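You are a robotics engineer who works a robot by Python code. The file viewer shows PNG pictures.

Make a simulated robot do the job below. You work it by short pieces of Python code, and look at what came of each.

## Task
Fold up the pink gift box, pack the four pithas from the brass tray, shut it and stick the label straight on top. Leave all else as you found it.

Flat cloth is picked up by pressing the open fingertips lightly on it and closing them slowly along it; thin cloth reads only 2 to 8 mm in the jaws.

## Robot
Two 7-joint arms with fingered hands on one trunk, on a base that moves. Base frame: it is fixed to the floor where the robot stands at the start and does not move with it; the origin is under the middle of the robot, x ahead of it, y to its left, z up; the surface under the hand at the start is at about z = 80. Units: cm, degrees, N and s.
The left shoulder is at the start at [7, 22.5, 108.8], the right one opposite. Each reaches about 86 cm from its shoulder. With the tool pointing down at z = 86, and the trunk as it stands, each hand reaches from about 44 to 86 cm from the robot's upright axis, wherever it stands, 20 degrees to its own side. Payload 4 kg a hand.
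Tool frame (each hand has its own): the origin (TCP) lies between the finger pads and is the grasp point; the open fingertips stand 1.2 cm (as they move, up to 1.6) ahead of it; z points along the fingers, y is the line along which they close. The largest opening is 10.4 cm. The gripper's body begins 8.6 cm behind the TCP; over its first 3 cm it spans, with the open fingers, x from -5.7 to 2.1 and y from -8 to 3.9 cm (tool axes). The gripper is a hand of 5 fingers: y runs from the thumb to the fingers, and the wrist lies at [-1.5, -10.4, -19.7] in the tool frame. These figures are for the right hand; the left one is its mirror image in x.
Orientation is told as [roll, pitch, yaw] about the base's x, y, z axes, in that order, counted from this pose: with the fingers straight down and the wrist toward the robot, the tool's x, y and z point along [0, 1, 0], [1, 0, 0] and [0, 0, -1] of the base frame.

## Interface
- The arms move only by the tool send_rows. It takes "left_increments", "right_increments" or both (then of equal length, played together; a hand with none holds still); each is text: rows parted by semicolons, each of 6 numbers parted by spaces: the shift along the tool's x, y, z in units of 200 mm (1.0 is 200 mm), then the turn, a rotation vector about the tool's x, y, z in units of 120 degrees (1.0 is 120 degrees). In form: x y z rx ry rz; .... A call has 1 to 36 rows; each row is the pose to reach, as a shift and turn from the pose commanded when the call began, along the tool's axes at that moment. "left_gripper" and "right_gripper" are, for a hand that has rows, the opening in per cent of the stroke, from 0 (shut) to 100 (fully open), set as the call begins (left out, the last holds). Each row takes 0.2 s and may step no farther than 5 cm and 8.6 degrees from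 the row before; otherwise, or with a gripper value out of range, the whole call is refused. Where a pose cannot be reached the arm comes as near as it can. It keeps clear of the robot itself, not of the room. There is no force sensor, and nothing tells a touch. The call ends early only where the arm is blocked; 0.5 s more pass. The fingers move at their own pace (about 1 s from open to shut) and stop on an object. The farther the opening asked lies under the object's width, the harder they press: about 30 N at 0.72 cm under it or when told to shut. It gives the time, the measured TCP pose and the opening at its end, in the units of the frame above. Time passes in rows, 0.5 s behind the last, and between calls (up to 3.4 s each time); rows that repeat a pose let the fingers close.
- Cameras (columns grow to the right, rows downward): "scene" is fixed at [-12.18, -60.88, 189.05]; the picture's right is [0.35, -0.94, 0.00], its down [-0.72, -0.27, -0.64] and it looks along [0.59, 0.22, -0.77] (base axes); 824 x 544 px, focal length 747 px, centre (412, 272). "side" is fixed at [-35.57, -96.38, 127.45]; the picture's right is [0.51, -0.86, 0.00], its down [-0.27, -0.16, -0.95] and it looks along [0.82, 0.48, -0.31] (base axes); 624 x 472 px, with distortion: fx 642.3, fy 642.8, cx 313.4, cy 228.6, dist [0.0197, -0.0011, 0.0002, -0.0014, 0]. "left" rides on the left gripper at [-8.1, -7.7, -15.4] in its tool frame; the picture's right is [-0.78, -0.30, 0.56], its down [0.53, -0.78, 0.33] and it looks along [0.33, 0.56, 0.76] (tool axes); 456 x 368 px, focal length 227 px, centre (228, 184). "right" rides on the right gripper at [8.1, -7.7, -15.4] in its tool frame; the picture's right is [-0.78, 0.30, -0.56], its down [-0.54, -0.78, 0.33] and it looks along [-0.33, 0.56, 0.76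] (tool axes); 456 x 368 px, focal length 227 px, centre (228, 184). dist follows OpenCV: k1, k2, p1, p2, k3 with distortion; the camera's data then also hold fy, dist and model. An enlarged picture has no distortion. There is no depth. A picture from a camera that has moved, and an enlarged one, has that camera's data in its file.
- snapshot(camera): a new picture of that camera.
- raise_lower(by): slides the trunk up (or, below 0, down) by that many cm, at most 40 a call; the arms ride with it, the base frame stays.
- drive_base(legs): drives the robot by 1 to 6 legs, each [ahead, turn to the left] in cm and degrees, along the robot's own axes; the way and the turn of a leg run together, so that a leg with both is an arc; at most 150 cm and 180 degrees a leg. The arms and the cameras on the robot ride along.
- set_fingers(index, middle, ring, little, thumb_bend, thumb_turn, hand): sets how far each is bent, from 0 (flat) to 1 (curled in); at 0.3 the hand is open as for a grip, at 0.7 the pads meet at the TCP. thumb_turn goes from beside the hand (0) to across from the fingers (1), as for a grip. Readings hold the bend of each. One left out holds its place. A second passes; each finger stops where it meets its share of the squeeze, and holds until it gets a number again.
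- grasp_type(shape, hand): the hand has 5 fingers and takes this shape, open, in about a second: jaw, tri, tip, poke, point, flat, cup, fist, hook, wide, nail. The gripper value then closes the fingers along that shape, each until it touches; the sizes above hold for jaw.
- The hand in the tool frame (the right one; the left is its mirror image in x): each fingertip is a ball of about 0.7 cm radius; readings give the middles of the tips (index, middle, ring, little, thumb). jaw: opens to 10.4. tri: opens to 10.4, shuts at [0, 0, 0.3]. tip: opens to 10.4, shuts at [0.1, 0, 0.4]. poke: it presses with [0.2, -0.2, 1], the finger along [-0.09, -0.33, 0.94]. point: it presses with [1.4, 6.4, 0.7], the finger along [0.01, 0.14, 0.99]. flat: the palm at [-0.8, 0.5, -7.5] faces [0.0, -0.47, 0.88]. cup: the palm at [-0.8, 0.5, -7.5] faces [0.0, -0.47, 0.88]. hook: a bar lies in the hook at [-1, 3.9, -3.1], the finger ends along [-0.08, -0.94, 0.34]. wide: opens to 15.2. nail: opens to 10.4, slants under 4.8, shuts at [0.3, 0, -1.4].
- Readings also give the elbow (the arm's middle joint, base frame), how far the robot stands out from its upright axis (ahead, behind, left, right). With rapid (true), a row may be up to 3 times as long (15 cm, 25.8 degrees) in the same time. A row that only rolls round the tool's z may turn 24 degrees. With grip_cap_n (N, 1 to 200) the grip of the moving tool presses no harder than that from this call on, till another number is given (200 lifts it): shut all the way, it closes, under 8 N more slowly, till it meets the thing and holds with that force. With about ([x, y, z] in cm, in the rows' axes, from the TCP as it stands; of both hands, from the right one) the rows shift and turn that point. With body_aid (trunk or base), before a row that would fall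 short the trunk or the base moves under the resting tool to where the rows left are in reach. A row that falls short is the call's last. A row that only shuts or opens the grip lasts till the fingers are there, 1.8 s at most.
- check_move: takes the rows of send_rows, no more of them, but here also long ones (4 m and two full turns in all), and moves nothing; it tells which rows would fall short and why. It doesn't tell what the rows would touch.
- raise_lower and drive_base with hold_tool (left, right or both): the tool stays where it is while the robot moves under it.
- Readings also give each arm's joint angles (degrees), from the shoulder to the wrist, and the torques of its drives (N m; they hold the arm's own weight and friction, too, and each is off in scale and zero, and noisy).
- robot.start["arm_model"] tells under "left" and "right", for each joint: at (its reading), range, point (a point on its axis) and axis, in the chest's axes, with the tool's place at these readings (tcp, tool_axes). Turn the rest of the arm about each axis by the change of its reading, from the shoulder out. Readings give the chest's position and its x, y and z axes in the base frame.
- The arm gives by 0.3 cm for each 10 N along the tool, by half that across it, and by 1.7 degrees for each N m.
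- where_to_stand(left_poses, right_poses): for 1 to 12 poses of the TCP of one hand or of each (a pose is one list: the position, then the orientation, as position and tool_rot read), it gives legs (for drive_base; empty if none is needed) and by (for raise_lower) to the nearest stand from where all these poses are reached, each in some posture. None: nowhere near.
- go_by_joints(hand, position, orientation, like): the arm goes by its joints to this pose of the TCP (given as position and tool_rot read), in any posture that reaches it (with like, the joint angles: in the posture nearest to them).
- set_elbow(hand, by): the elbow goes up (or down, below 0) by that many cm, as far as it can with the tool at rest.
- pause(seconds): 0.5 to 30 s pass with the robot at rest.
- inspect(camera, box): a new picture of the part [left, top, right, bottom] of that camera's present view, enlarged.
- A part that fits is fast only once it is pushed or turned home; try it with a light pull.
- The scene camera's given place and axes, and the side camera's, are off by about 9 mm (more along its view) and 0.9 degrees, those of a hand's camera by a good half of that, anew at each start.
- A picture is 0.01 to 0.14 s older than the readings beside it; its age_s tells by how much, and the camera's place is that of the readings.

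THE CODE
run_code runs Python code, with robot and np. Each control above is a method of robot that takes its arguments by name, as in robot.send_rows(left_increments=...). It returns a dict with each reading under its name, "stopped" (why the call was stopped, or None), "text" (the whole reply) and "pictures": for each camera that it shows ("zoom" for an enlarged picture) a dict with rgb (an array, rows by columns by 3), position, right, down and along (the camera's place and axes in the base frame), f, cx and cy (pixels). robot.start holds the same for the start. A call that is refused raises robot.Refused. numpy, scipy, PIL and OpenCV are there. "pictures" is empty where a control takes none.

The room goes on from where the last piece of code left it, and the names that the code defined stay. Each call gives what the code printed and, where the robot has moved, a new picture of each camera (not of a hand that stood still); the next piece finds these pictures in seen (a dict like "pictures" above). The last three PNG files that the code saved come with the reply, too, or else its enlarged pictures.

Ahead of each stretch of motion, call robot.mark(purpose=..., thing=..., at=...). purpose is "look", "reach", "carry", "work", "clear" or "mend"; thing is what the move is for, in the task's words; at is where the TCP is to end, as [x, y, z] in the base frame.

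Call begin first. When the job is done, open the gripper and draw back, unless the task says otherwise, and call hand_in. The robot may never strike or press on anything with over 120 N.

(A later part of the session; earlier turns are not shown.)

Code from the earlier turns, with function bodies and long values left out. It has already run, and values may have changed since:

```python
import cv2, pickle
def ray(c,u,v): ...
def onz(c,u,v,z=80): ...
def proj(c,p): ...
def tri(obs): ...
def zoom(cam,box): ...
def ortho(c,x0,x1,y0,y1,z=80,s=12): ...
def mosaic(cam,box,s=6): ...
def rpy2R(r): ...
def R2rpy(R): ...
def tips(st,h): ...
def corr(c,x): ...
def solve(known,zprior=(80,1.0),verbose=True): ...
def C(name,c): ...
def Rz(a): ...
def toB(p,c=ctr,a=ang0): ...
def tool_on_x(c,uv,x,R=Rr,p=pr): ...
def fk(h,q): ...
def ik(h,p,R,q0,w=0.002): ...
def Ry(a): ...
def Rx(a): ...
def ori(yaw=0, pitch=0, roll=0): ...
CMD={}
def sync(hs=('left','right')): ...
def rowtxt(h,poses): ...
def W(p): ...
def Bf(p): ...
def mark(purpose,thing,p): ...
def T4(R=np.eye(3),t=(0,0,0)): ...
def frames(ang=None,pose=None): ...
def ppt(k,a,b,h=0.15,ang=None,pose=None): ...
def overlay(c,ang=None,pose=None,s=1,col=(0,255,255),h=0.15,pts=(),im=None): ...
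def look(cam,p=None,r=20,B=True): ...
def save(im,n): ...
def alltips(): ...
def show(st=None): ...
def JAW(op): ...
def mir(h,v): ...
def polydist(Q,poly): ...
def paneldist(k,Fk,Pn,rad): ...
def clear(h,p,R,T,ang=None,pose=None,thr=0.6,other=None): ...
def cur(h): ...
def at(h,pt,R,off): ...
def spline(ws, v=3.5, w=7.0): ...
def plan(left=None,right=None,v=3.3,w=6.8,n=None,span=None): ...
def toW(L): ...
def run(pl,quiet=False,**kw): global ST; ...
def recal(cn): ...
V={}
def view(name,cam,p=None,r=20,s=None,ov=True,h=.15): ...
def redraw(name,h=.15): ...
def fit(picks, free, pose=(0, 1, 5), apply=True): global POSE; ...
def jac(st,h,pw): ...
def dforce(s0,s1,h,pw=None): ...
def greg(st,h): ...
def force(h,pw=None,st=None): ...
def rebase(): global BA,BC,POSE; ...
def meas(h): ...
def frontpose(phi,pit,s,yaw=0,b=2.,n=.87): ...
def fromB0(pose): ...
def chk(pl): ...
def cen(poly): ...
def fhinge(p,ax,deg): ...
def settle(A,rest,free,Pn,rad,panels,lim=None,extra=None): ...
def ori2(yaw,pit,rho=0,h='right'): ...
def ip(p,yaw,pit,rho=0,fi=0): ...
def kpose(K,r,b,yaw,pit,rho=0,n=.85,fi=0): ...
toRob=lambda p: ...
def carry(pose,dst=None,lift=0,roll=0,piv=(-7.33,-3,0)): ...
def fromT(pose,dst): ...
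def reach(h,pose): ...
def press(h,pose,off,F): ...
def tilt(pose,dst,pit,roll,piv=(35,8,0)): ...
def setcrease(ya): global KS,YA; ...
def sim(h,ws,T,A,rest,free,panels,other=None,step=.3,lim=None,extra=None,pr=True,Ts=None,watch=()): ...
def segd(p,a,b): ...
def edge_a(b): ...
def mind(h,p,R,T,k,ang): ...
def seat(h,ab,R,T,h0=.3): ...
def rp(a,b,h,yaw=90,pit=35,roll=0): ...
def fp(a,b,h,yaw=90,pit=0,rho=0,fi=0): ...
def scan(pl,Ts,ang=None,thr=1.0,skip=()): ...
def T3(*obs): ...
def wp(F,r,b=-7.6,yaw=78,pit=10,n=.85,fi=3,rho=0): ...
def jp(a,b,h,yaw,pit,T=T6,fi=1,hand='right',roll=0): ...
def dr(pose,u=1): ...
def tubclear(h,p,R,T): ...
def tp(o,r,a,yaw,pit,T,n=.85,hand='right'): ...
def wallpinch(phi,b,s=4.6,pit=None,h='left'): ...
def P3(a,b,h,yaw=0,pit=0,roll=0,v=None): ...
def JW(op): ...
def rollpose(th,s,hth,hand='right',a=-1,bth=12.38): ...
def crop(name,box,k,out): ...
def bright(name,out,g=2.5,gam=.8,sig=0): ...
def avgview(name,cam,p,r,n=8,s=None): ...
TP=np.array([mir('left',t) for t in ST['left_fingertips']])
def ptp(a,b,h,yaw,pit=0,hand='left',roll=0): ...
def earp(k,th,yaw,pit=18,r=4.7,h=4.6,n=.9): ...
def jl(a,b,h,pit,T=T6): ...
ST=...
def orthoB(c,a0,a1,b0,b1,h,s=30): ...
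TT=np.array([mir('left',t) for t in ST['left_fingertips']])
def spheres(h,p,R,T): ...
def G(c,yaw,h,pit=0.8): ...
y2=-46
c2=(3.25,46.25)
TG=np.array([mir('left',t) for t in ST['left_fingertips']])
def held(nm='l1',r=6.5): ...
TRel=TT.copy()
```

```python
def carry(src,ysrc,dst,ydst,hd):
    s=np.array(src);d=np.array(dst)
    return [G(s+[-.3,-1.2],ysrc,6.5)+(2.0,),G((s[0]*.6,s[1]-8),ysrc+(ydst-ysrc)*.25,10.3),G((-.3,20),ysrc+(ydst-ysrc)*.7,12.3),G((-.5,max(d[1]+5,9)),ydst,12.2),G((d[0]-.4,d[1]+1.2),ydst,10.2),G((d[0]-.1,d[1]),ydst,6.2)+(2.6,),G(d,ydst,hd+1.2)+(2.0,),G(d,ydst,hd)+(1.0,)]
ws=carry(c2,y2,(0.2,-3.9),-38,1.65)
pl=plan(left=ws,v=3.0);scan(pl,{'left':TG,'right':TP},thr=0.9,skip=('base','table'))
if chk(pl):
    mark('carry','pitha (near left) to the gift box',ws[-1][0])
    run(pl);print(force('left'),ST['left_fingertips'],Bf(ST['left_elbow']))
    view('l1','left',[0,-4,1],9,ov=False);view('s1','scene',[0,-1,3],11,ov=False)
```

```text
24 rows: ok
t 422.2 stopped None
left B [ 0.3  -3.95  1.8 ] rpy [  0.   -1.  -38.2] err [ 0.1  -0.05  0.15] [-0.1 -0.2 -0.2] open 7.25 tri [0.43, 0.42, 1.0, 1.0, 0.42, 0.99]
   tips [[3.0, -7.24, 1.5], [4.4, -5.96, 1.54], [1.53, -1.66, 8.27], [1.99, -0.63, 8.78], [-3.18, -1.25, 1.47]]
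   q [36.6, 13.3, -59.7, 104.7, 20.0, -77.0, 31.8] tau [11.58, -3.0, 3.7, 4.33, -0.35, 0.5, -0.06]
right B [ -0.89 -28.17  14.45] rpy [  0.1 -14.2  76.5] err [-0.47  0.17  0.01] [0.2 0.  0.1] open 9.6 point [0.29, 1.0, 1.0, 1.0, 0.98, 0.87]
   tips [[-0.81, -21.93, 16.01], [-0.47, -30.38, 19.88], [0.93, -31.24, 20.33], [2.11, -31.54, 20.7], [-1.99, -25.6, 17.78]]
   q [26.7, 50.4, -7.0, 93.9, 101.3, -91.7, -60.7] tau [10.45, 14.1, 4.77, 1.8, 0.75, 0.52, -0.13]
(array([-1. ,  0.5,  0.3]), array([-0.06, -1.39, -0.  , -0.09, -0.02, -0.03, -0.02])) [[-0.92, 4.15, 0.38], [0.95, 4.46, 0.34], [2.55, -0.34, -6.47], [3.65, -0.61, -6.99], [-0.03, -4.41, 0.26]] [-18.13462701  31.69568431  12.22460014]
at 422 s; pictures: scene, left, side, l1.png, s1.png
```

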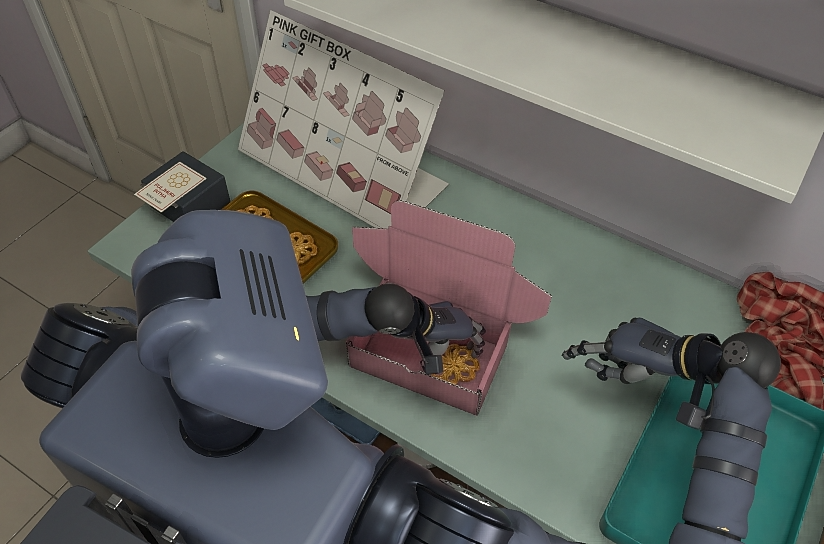

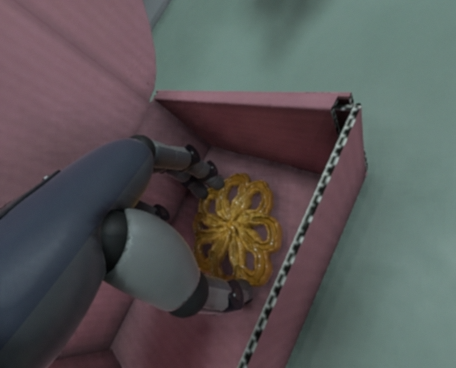

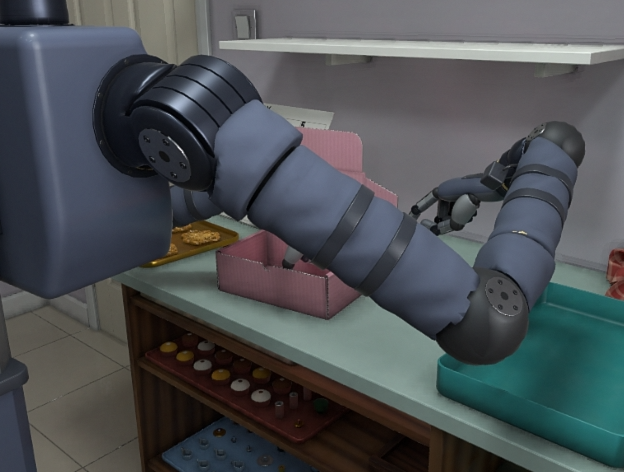

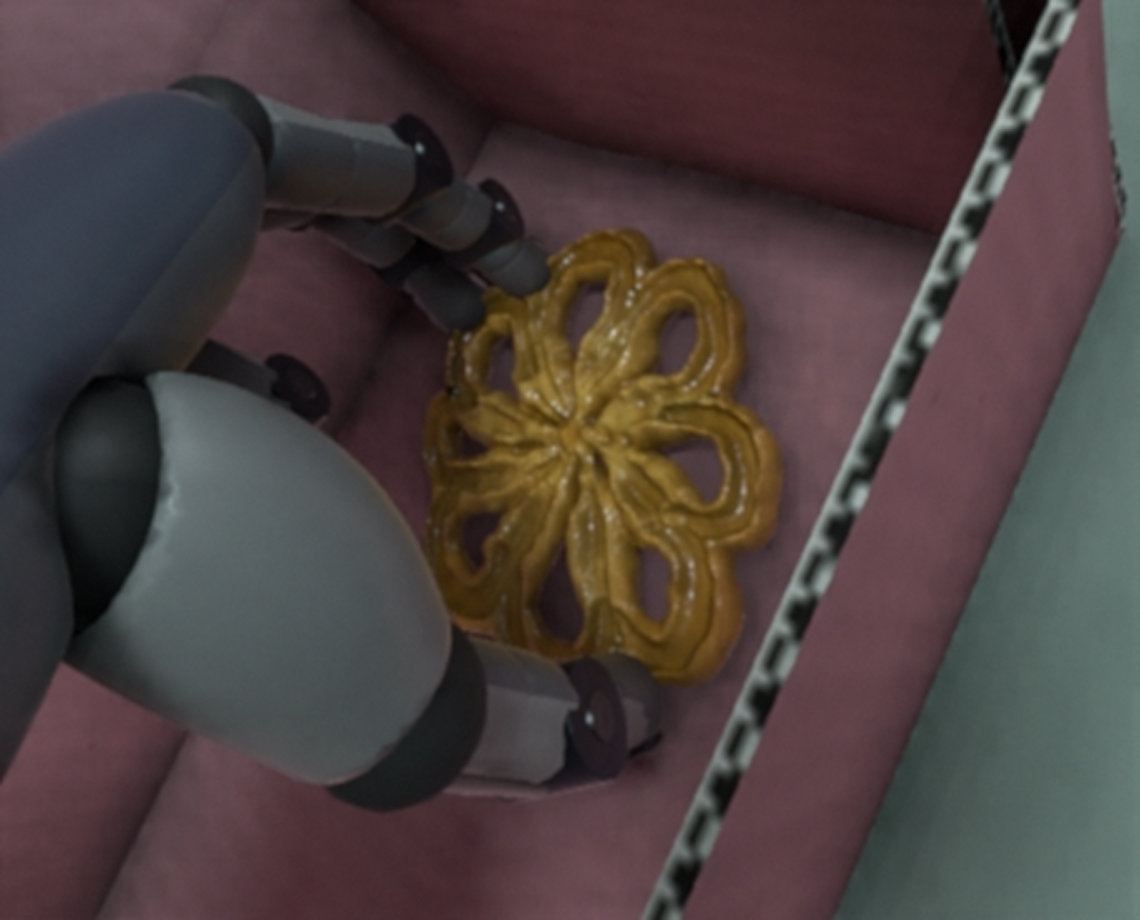

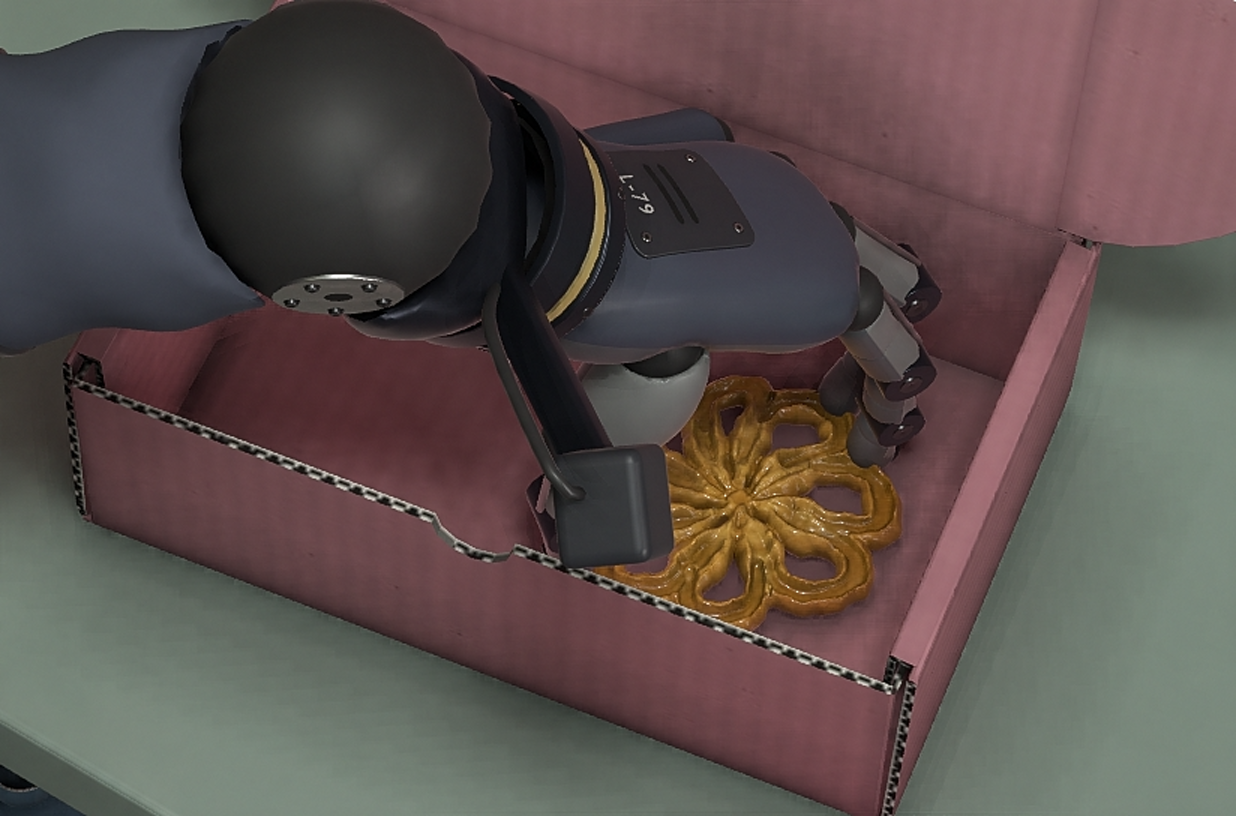

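```python
def leave(dst,y,hd,nxt,yn,op=90):
    d=np.array(dst);n=np.array(nxt)
    a=[G(d,y,hd-.1),G(d,y,hd),G(d,y,hd+.7),G(d,y,hd+2.8),G(d+[-.2,.1],y,hd+5.8)]
    ws=[G((d[0]-.6,d[1]+1.5),y,10.8),G((-1,max(10,d[1]+7)),y,12.2),G((-.2,22),y+(yn-y)*.4,11.5),G((n[0]*.6,max(29,n[1]-7)),y+(yn-y)*.8,9),G(n+[-.4,-.3],yn,5.5),G(n,yn,3.1)+(2.4,)]
    return a,ws
def go_next(dst,y,hd,nxt,yn,name,op=90):
    a,ws=leave(dst,y,hd,nxt,yn)
    sv=dict(CMD);CMD['left']=toW([a[-1]])[0];pl=plan(left=ws,v=3.8);CMD.update(sv)
    scan(pl,{'left':TT,'right':TP},thr=0.8,skip=('base','table'))
    if not chk({'left':a+pl['left']}): return
    mark('clear','pitha in the gift box',a[-1][0])
    if not run({'left':a},quiet=True,left_gripper=op): return
    mark('reach',name,G(nxt,yn,1.75)[0])
    run(pl,left_gripper=100);print(Bf(ST['left_elbow']))
    hoverlook(nxt)
def hoverlook(c):
    view('l1','left',[c[0],c[1],1],8.5,ov=False)
    im=orthoB(V['l1'][0],c[0]-8.5,c[0]+8.5,c[1]-8.5,c[1]+8.5,0.9,s=50)
    for t in Bf(tips(ST,'left'))[[0,1,4]]: cv2.circle(im,(int((c[1]+8.5-t[1])*50),int((c[0]+8.5-t[0])*50)),35,(0,255,255),1)
    save(im,'o1');view('s1','scene',[0,0,3],11,ov=False)
c3=(12.0,32.35);y3=-45
go_next((0.2,-3.9),-38,1.65,c3,y3,'pitha (far right on the brass tray)')
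```

```text
19 rows: ok
t 427.9 stopped None
left B [12.18 32.3   3.09] rpy [  0.   -0.9 -44.9] err [ 0.18 -0.05 -0.01] [-0.1 -0.1  0.1] open 10.23 tri [0.31, 0.3, 0.95, 0.96, 0.3, 0.97]
   tips [[15.66, 27.72, 2.91], [17.03, 28.73, 2.73], [13.41, 34.62, 8.71], [14.1, 35.51, 9.33], [7.85, 36.57, 2.79]]
   q [31.9, 49.0, -29.1, 88.5, 71.7, -63.2, -26.6] tau [11.36, 7.18, 5.65, 3.96, 0.16, 0.75, 0.0]
right B [ -0.88 -28.17  14.45] rpy [  0.1 -14.1  76.5] err [-0.46  0.17  0.01] [0.1 0.1 0.1] open 9.6 point [0.29, 1.0, 1.0, 1.0, 0.98, 0.87]
   tips [[-0.8, -21.93, 16.0], [-0.46, -30.37, 19.89], [0.95, -31.23, 20.34], [2.12, -31.53, 20.7], [-1.98, -25.59, 17.78]]
   q [26.8, 50.5, -7.0, 93.9, 101.4, -91.8, -60.6] tau [11.0, 13.75, 4.84, 1.69, 0.74, 0.51, -0.1]
[-23.74919499  50.43833958  19.68460014]
at 428 s; pictures: scene, left, side, l1.png, o1.png, s1.png
```

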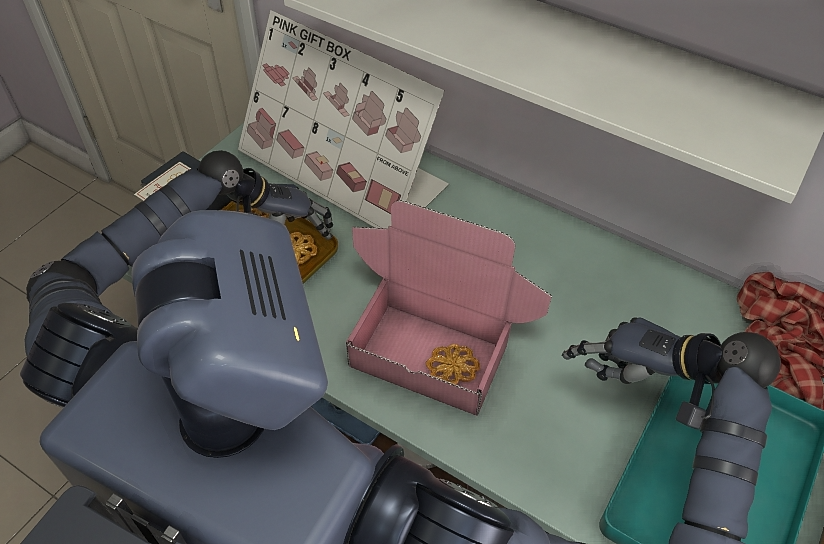

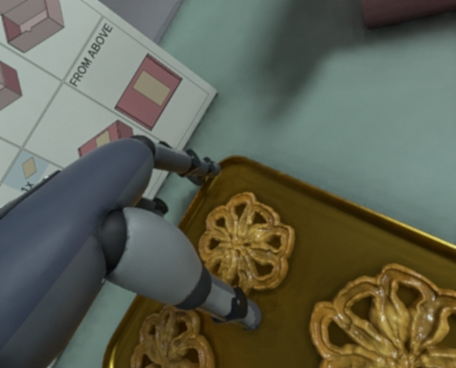

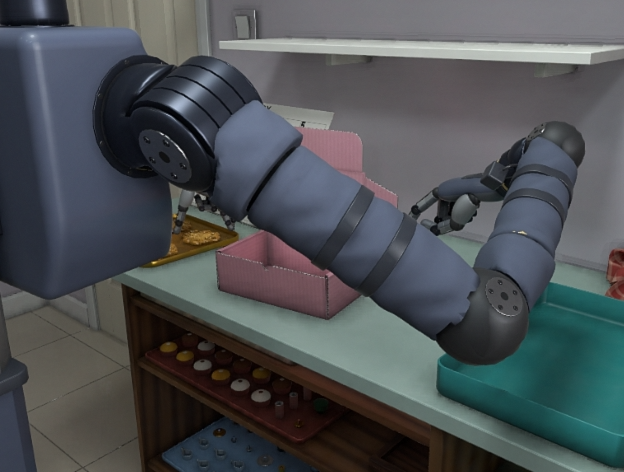

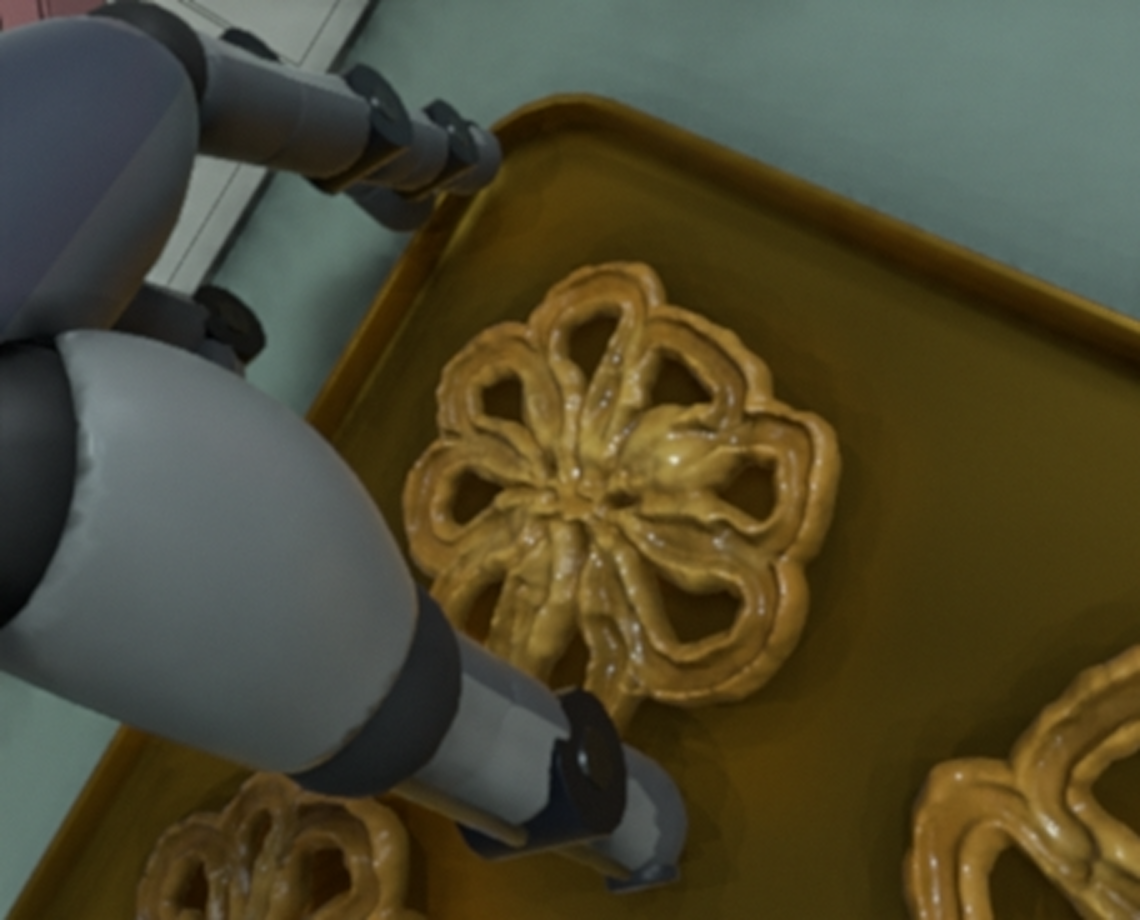

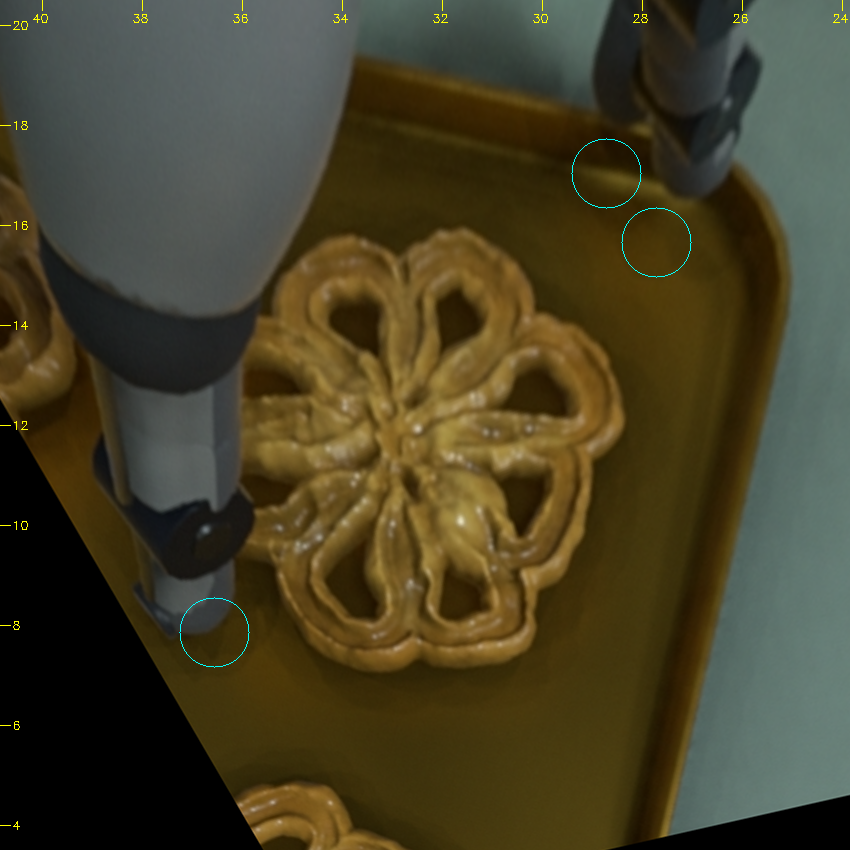

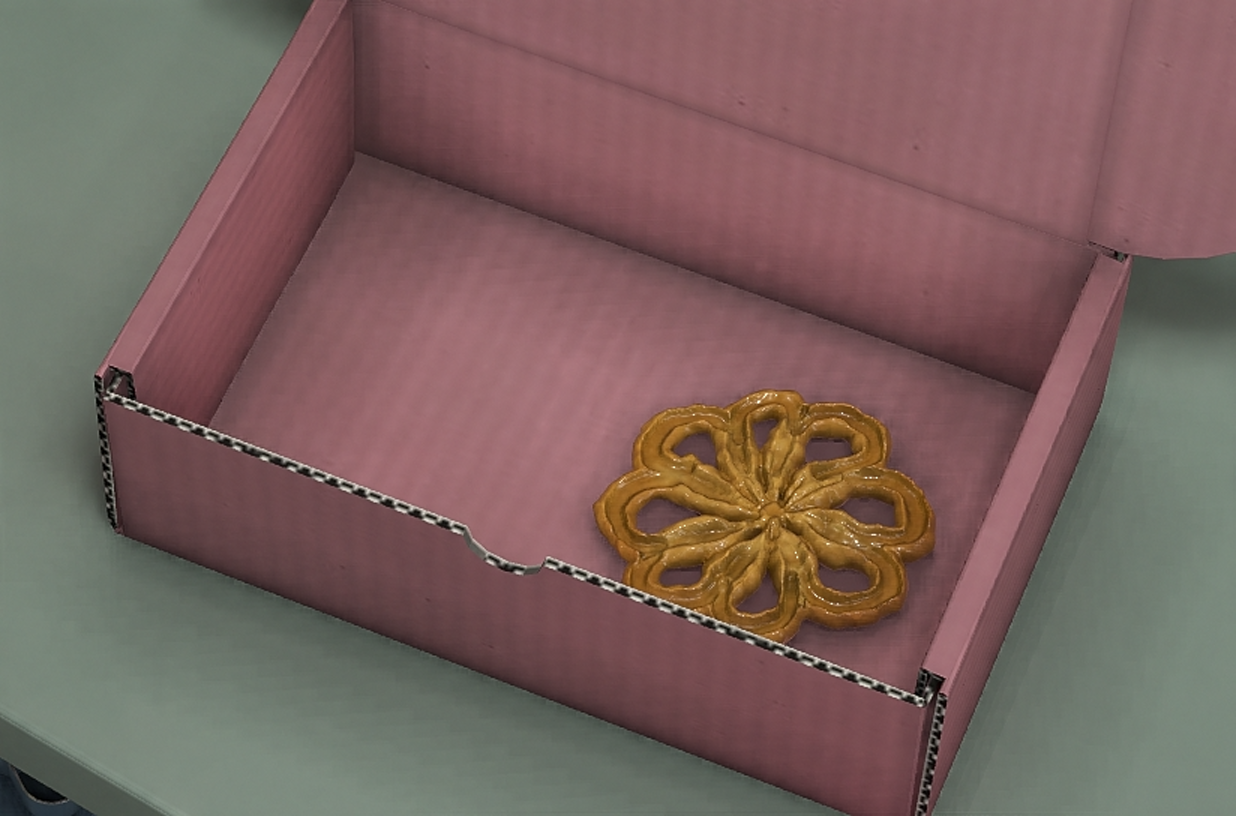

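```python
def grab(c0,c,y,name,dst,h=1.72):
    c0=np.array(c0);c=np.array(c)
    mark('reach',name,G(c,y,h)[0])
    run({'left':[G(c0+(c-c0)*.75,y,2.8),G(c,y,2.15),G(c,y,h)]},quiet=True);print('down',Bf(ST['left_position']).round(2),force('left')[0])
    run({'left':[G(c,y,h)]},quiet=True,left_gripper=0,grip_cap_n=7);o=ST['left_opening'];print('shut',ST['time_s'],o,ST['left_fingertips'],Bf(ST['left_position']).round(2),force('left')[0])
    mark('carry',name+' to the gift box',dst)
    run({'left':[G(c,y,h+.15),G(c,y,h+.7),G(c,y,h+1.6)]},quiet=True);print('up',ST['left_opening'],ST['left_fingertips'],Bf(ST['left_position']).round(2))
    view('l1','left',[c[0],c[1],2.5],7.5,ov=False);held()
c3n=(11.35,32.9)
grab(c3,c3n,y3,'pitha (far right)',[0.2,5.2,1.65])
save(orthoB(V['s1'][0],-9,9,-13,13,0.9,s=40),'o1')
```

```text
down [11.57 32.78  1.66] [ 0.1 -0.1  0.2]
shut 429.8 8.28 [[-0.92, 5.59, 0.45], [0.89, 4.26, 0.41], [2.52, -0.68, -5.63], [3.63, -0.81, -6.25], [0.03, -4.69, 0.37]] [11.44 32.89  1.82] [-0.4  0.  -0.3]
up 6.34 [[-0.75, 4.82, 0.62], [0.93, 3.2, 0.26], [2.56, -0.72, -6.08], [3.64, -0.72, -6.65], [0.02, -3.19, 0.33]] [11.35 32.97  3.26]
at 433 s; pictures: scene, left, side, l1.png, held.png, o1.png
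```

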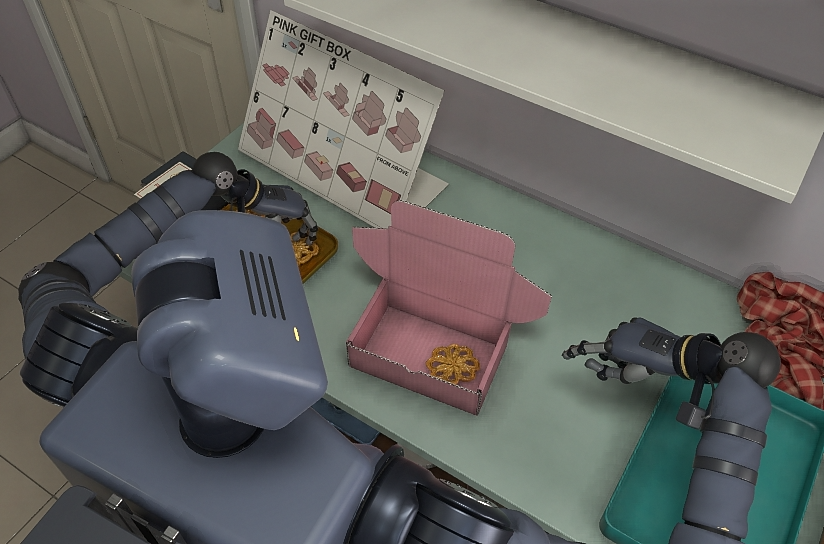

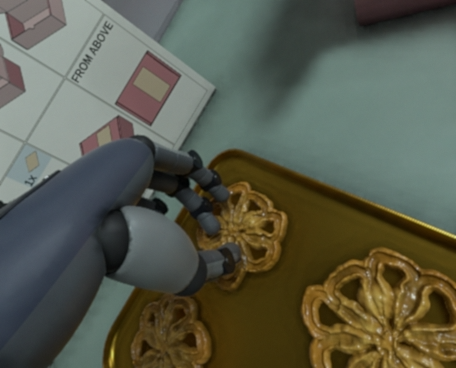

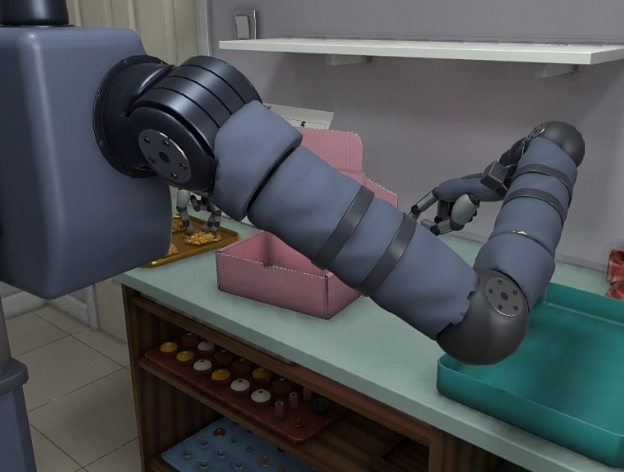

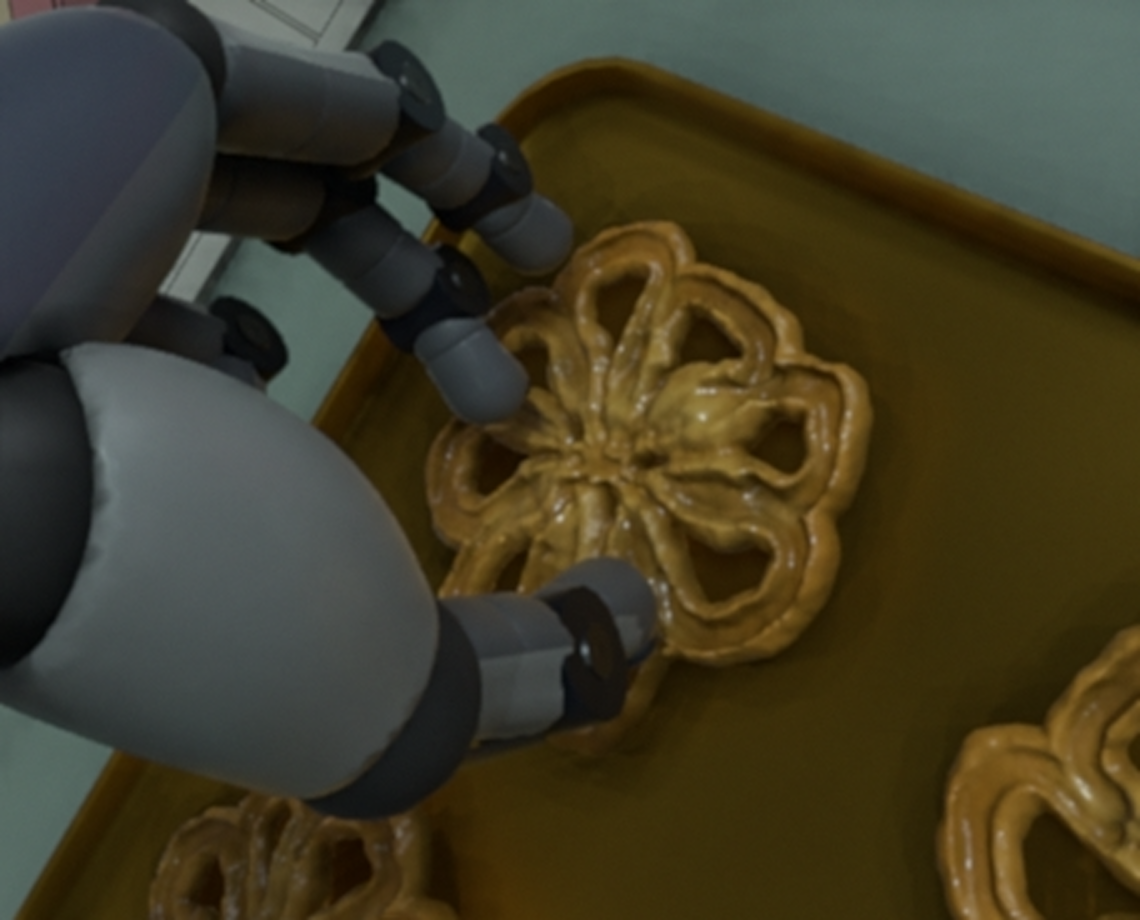

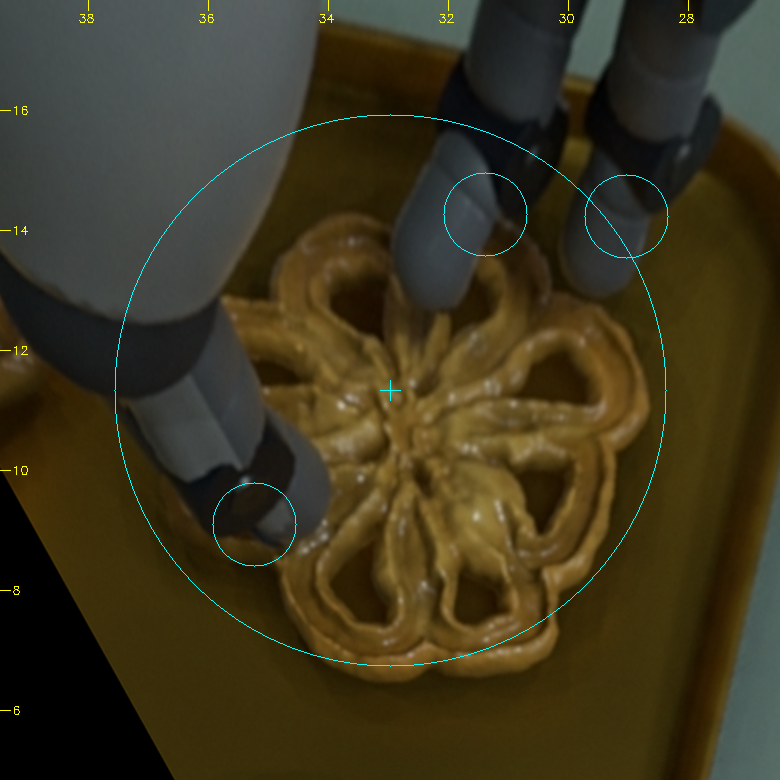

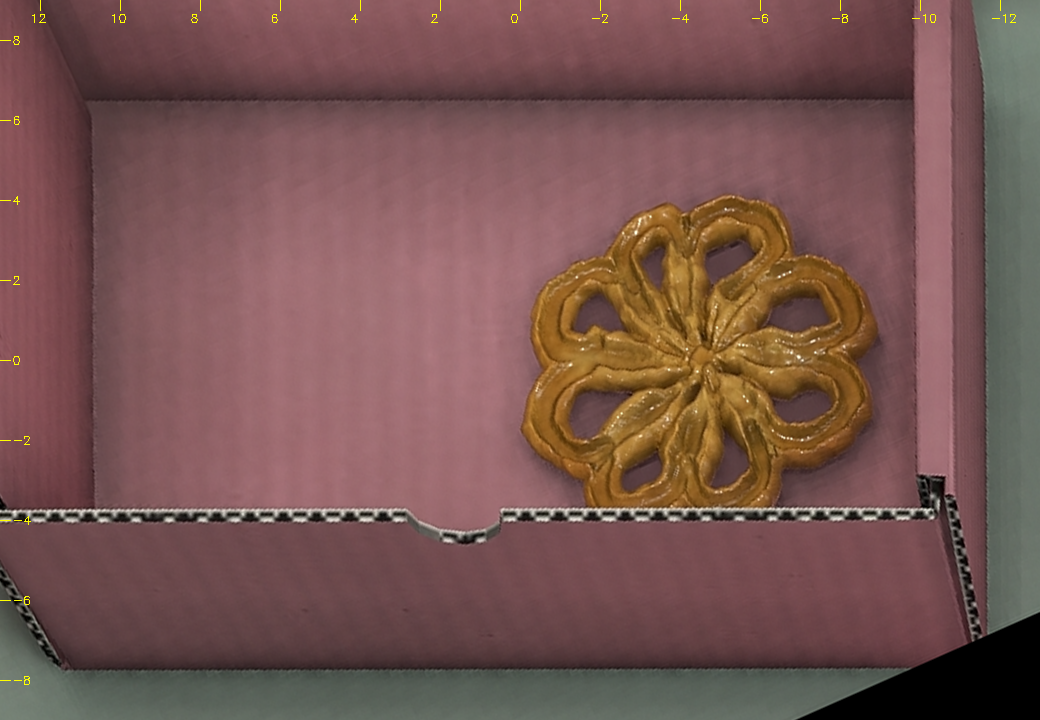

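```python
c=c3n
im=orthoB(V['l1'][0],c[0]-8.5,c[0]+8.5,c[1]-8.5,c[1]+8.5,0.9,s=50);cv2.drawMarker(im,(425,425),(0,255,255));cv2.circle(im,(425,425),220,(0,255,255),1);save(im,'o1')
```

```text
at 433 s; pictures: o1.png
```

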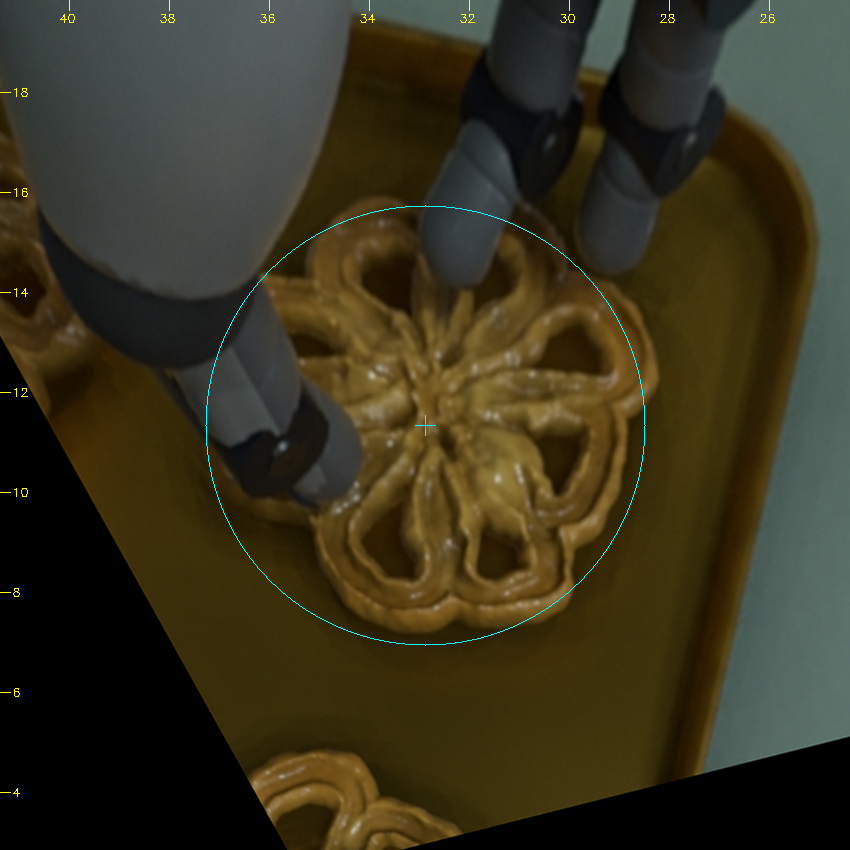

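```python
c3n=(11.4,32.7)
mark('mend','pitha (far right)',G(c3n,y3,1.7)[0])
run({'left':[G(c3n,y3,3.3),G(c3n,y3,3.2),G(c3n,y3,3.0),G(c3n,y3,2.3),G(c3n,y3,1.8),G(c3n,y3,1.68)]},quiet=True,left_gripper=94);print(ST['left_opening'],ST['left_fingertips'],Bf(ST['left_position']).round(2),force('left')[0])
run({'left':[G(c3n,y3,1.68)]*2+[G(c3n,y3,1.72)]*5},quiet=True,left_gripper=0,grip_cap_n=7);print(ST['time_s'],ST['left_opening'],ST['left_fingertips'],Bf(ST['left_position']).round(2),force('left')[0])
view('l1','left',[c3n[0],c3n[1],1],7.5,ov=False);view('d1','side',[11,32,1],6,ov=False)
```

```text
9.64 [[-0.79, 5.06, 0.51], [0.96, 5.53, 0.36], [2.51, -0.72, -5.5], [3.55, -0.9, -6.19], [0.08, -5.69, 0.21]] [11.5  32.56  1.75] [-0.  -0.3 -0.3]
436.8 7.34 [[-0.91, 5.21, 0.5], [0.9, 4.03, 0.37], [2.46, -0.7, -5.83], [3.63, -0.77, -6.38], [-0.04, -4.02, 0.25]] [11.46 32.69  1.83] [ 0.5 -0.9 -2.3]
at 437 s; pictures: scene, left, side, l1.png, d1.png
```

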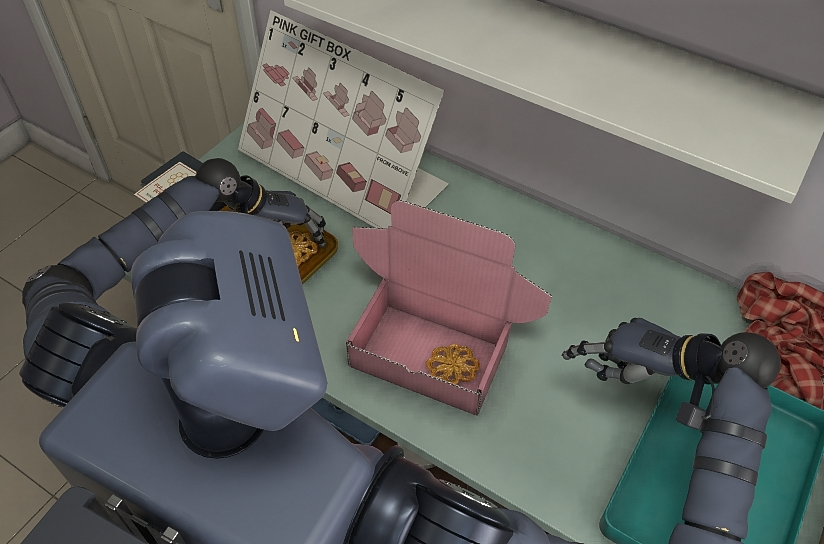

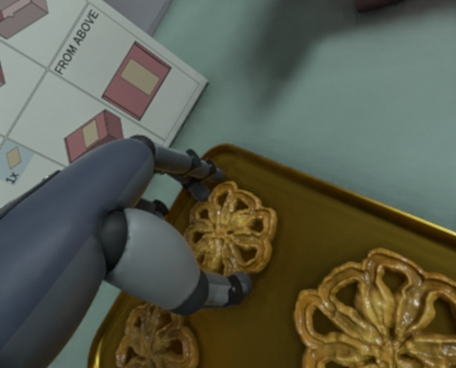

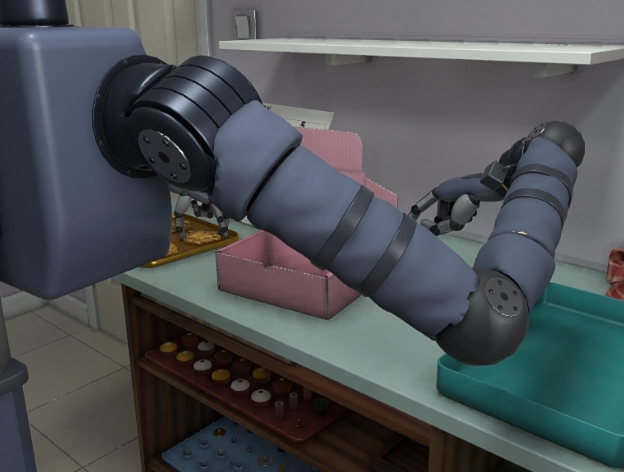

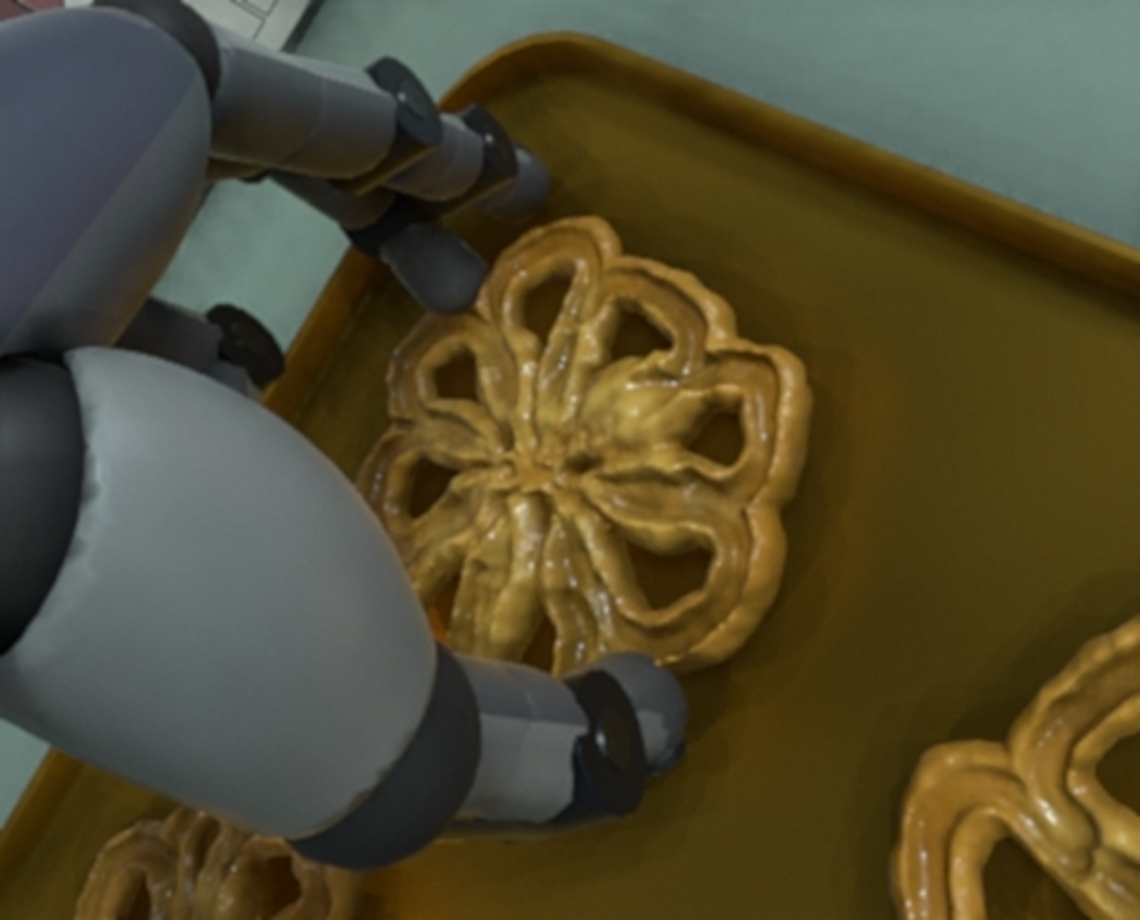

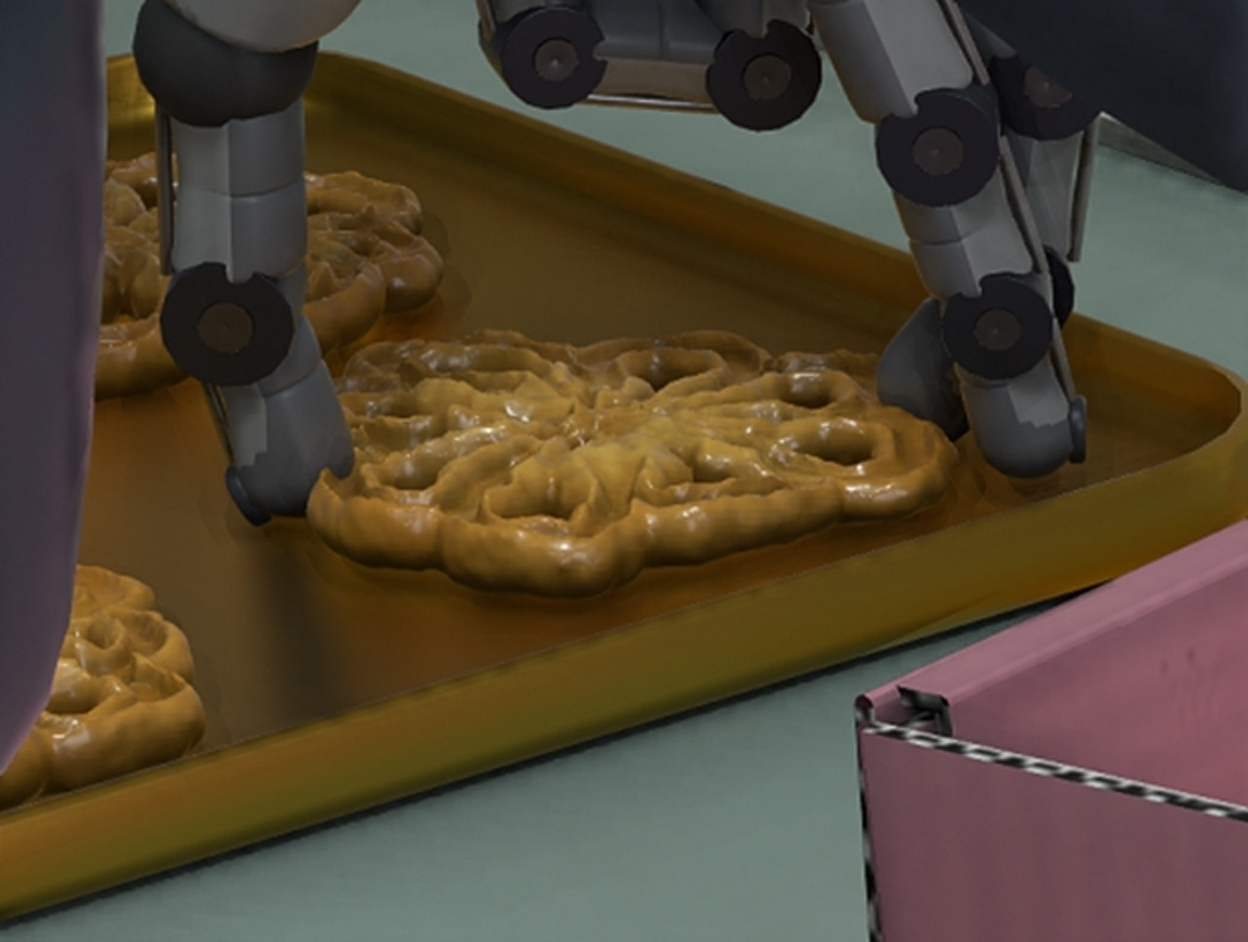

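```python
Gq=lambda h: G(c3n,y3,h,1.6)
run({'left':[Gq(1.82)]+[Gq(1.86)]*5},quiet=True);print(ST['time_s'],ST['left_opening'],ST['left_fingertips'],Bf(ST['left_position']).round(2),force('left')[0])
view('l1','left',[c3n[0],c3n[1],1],7.5,ov=False);view('d1','side',[11,32,1],6,ov=False)
```

```text
438.1 7.42 [[-0.94, 4.92, 0.67], [0.9, 4.03, 0.37], [2.5, -0.47, -6.5], [3.66, -0.63, -6.98], [0.12, -3.9, 0.29]] [11.6  32.62  1.86] [-0.  -0.1 -0.3]
at 438 s; pictures: scene, side, l1.png, d1.png
```

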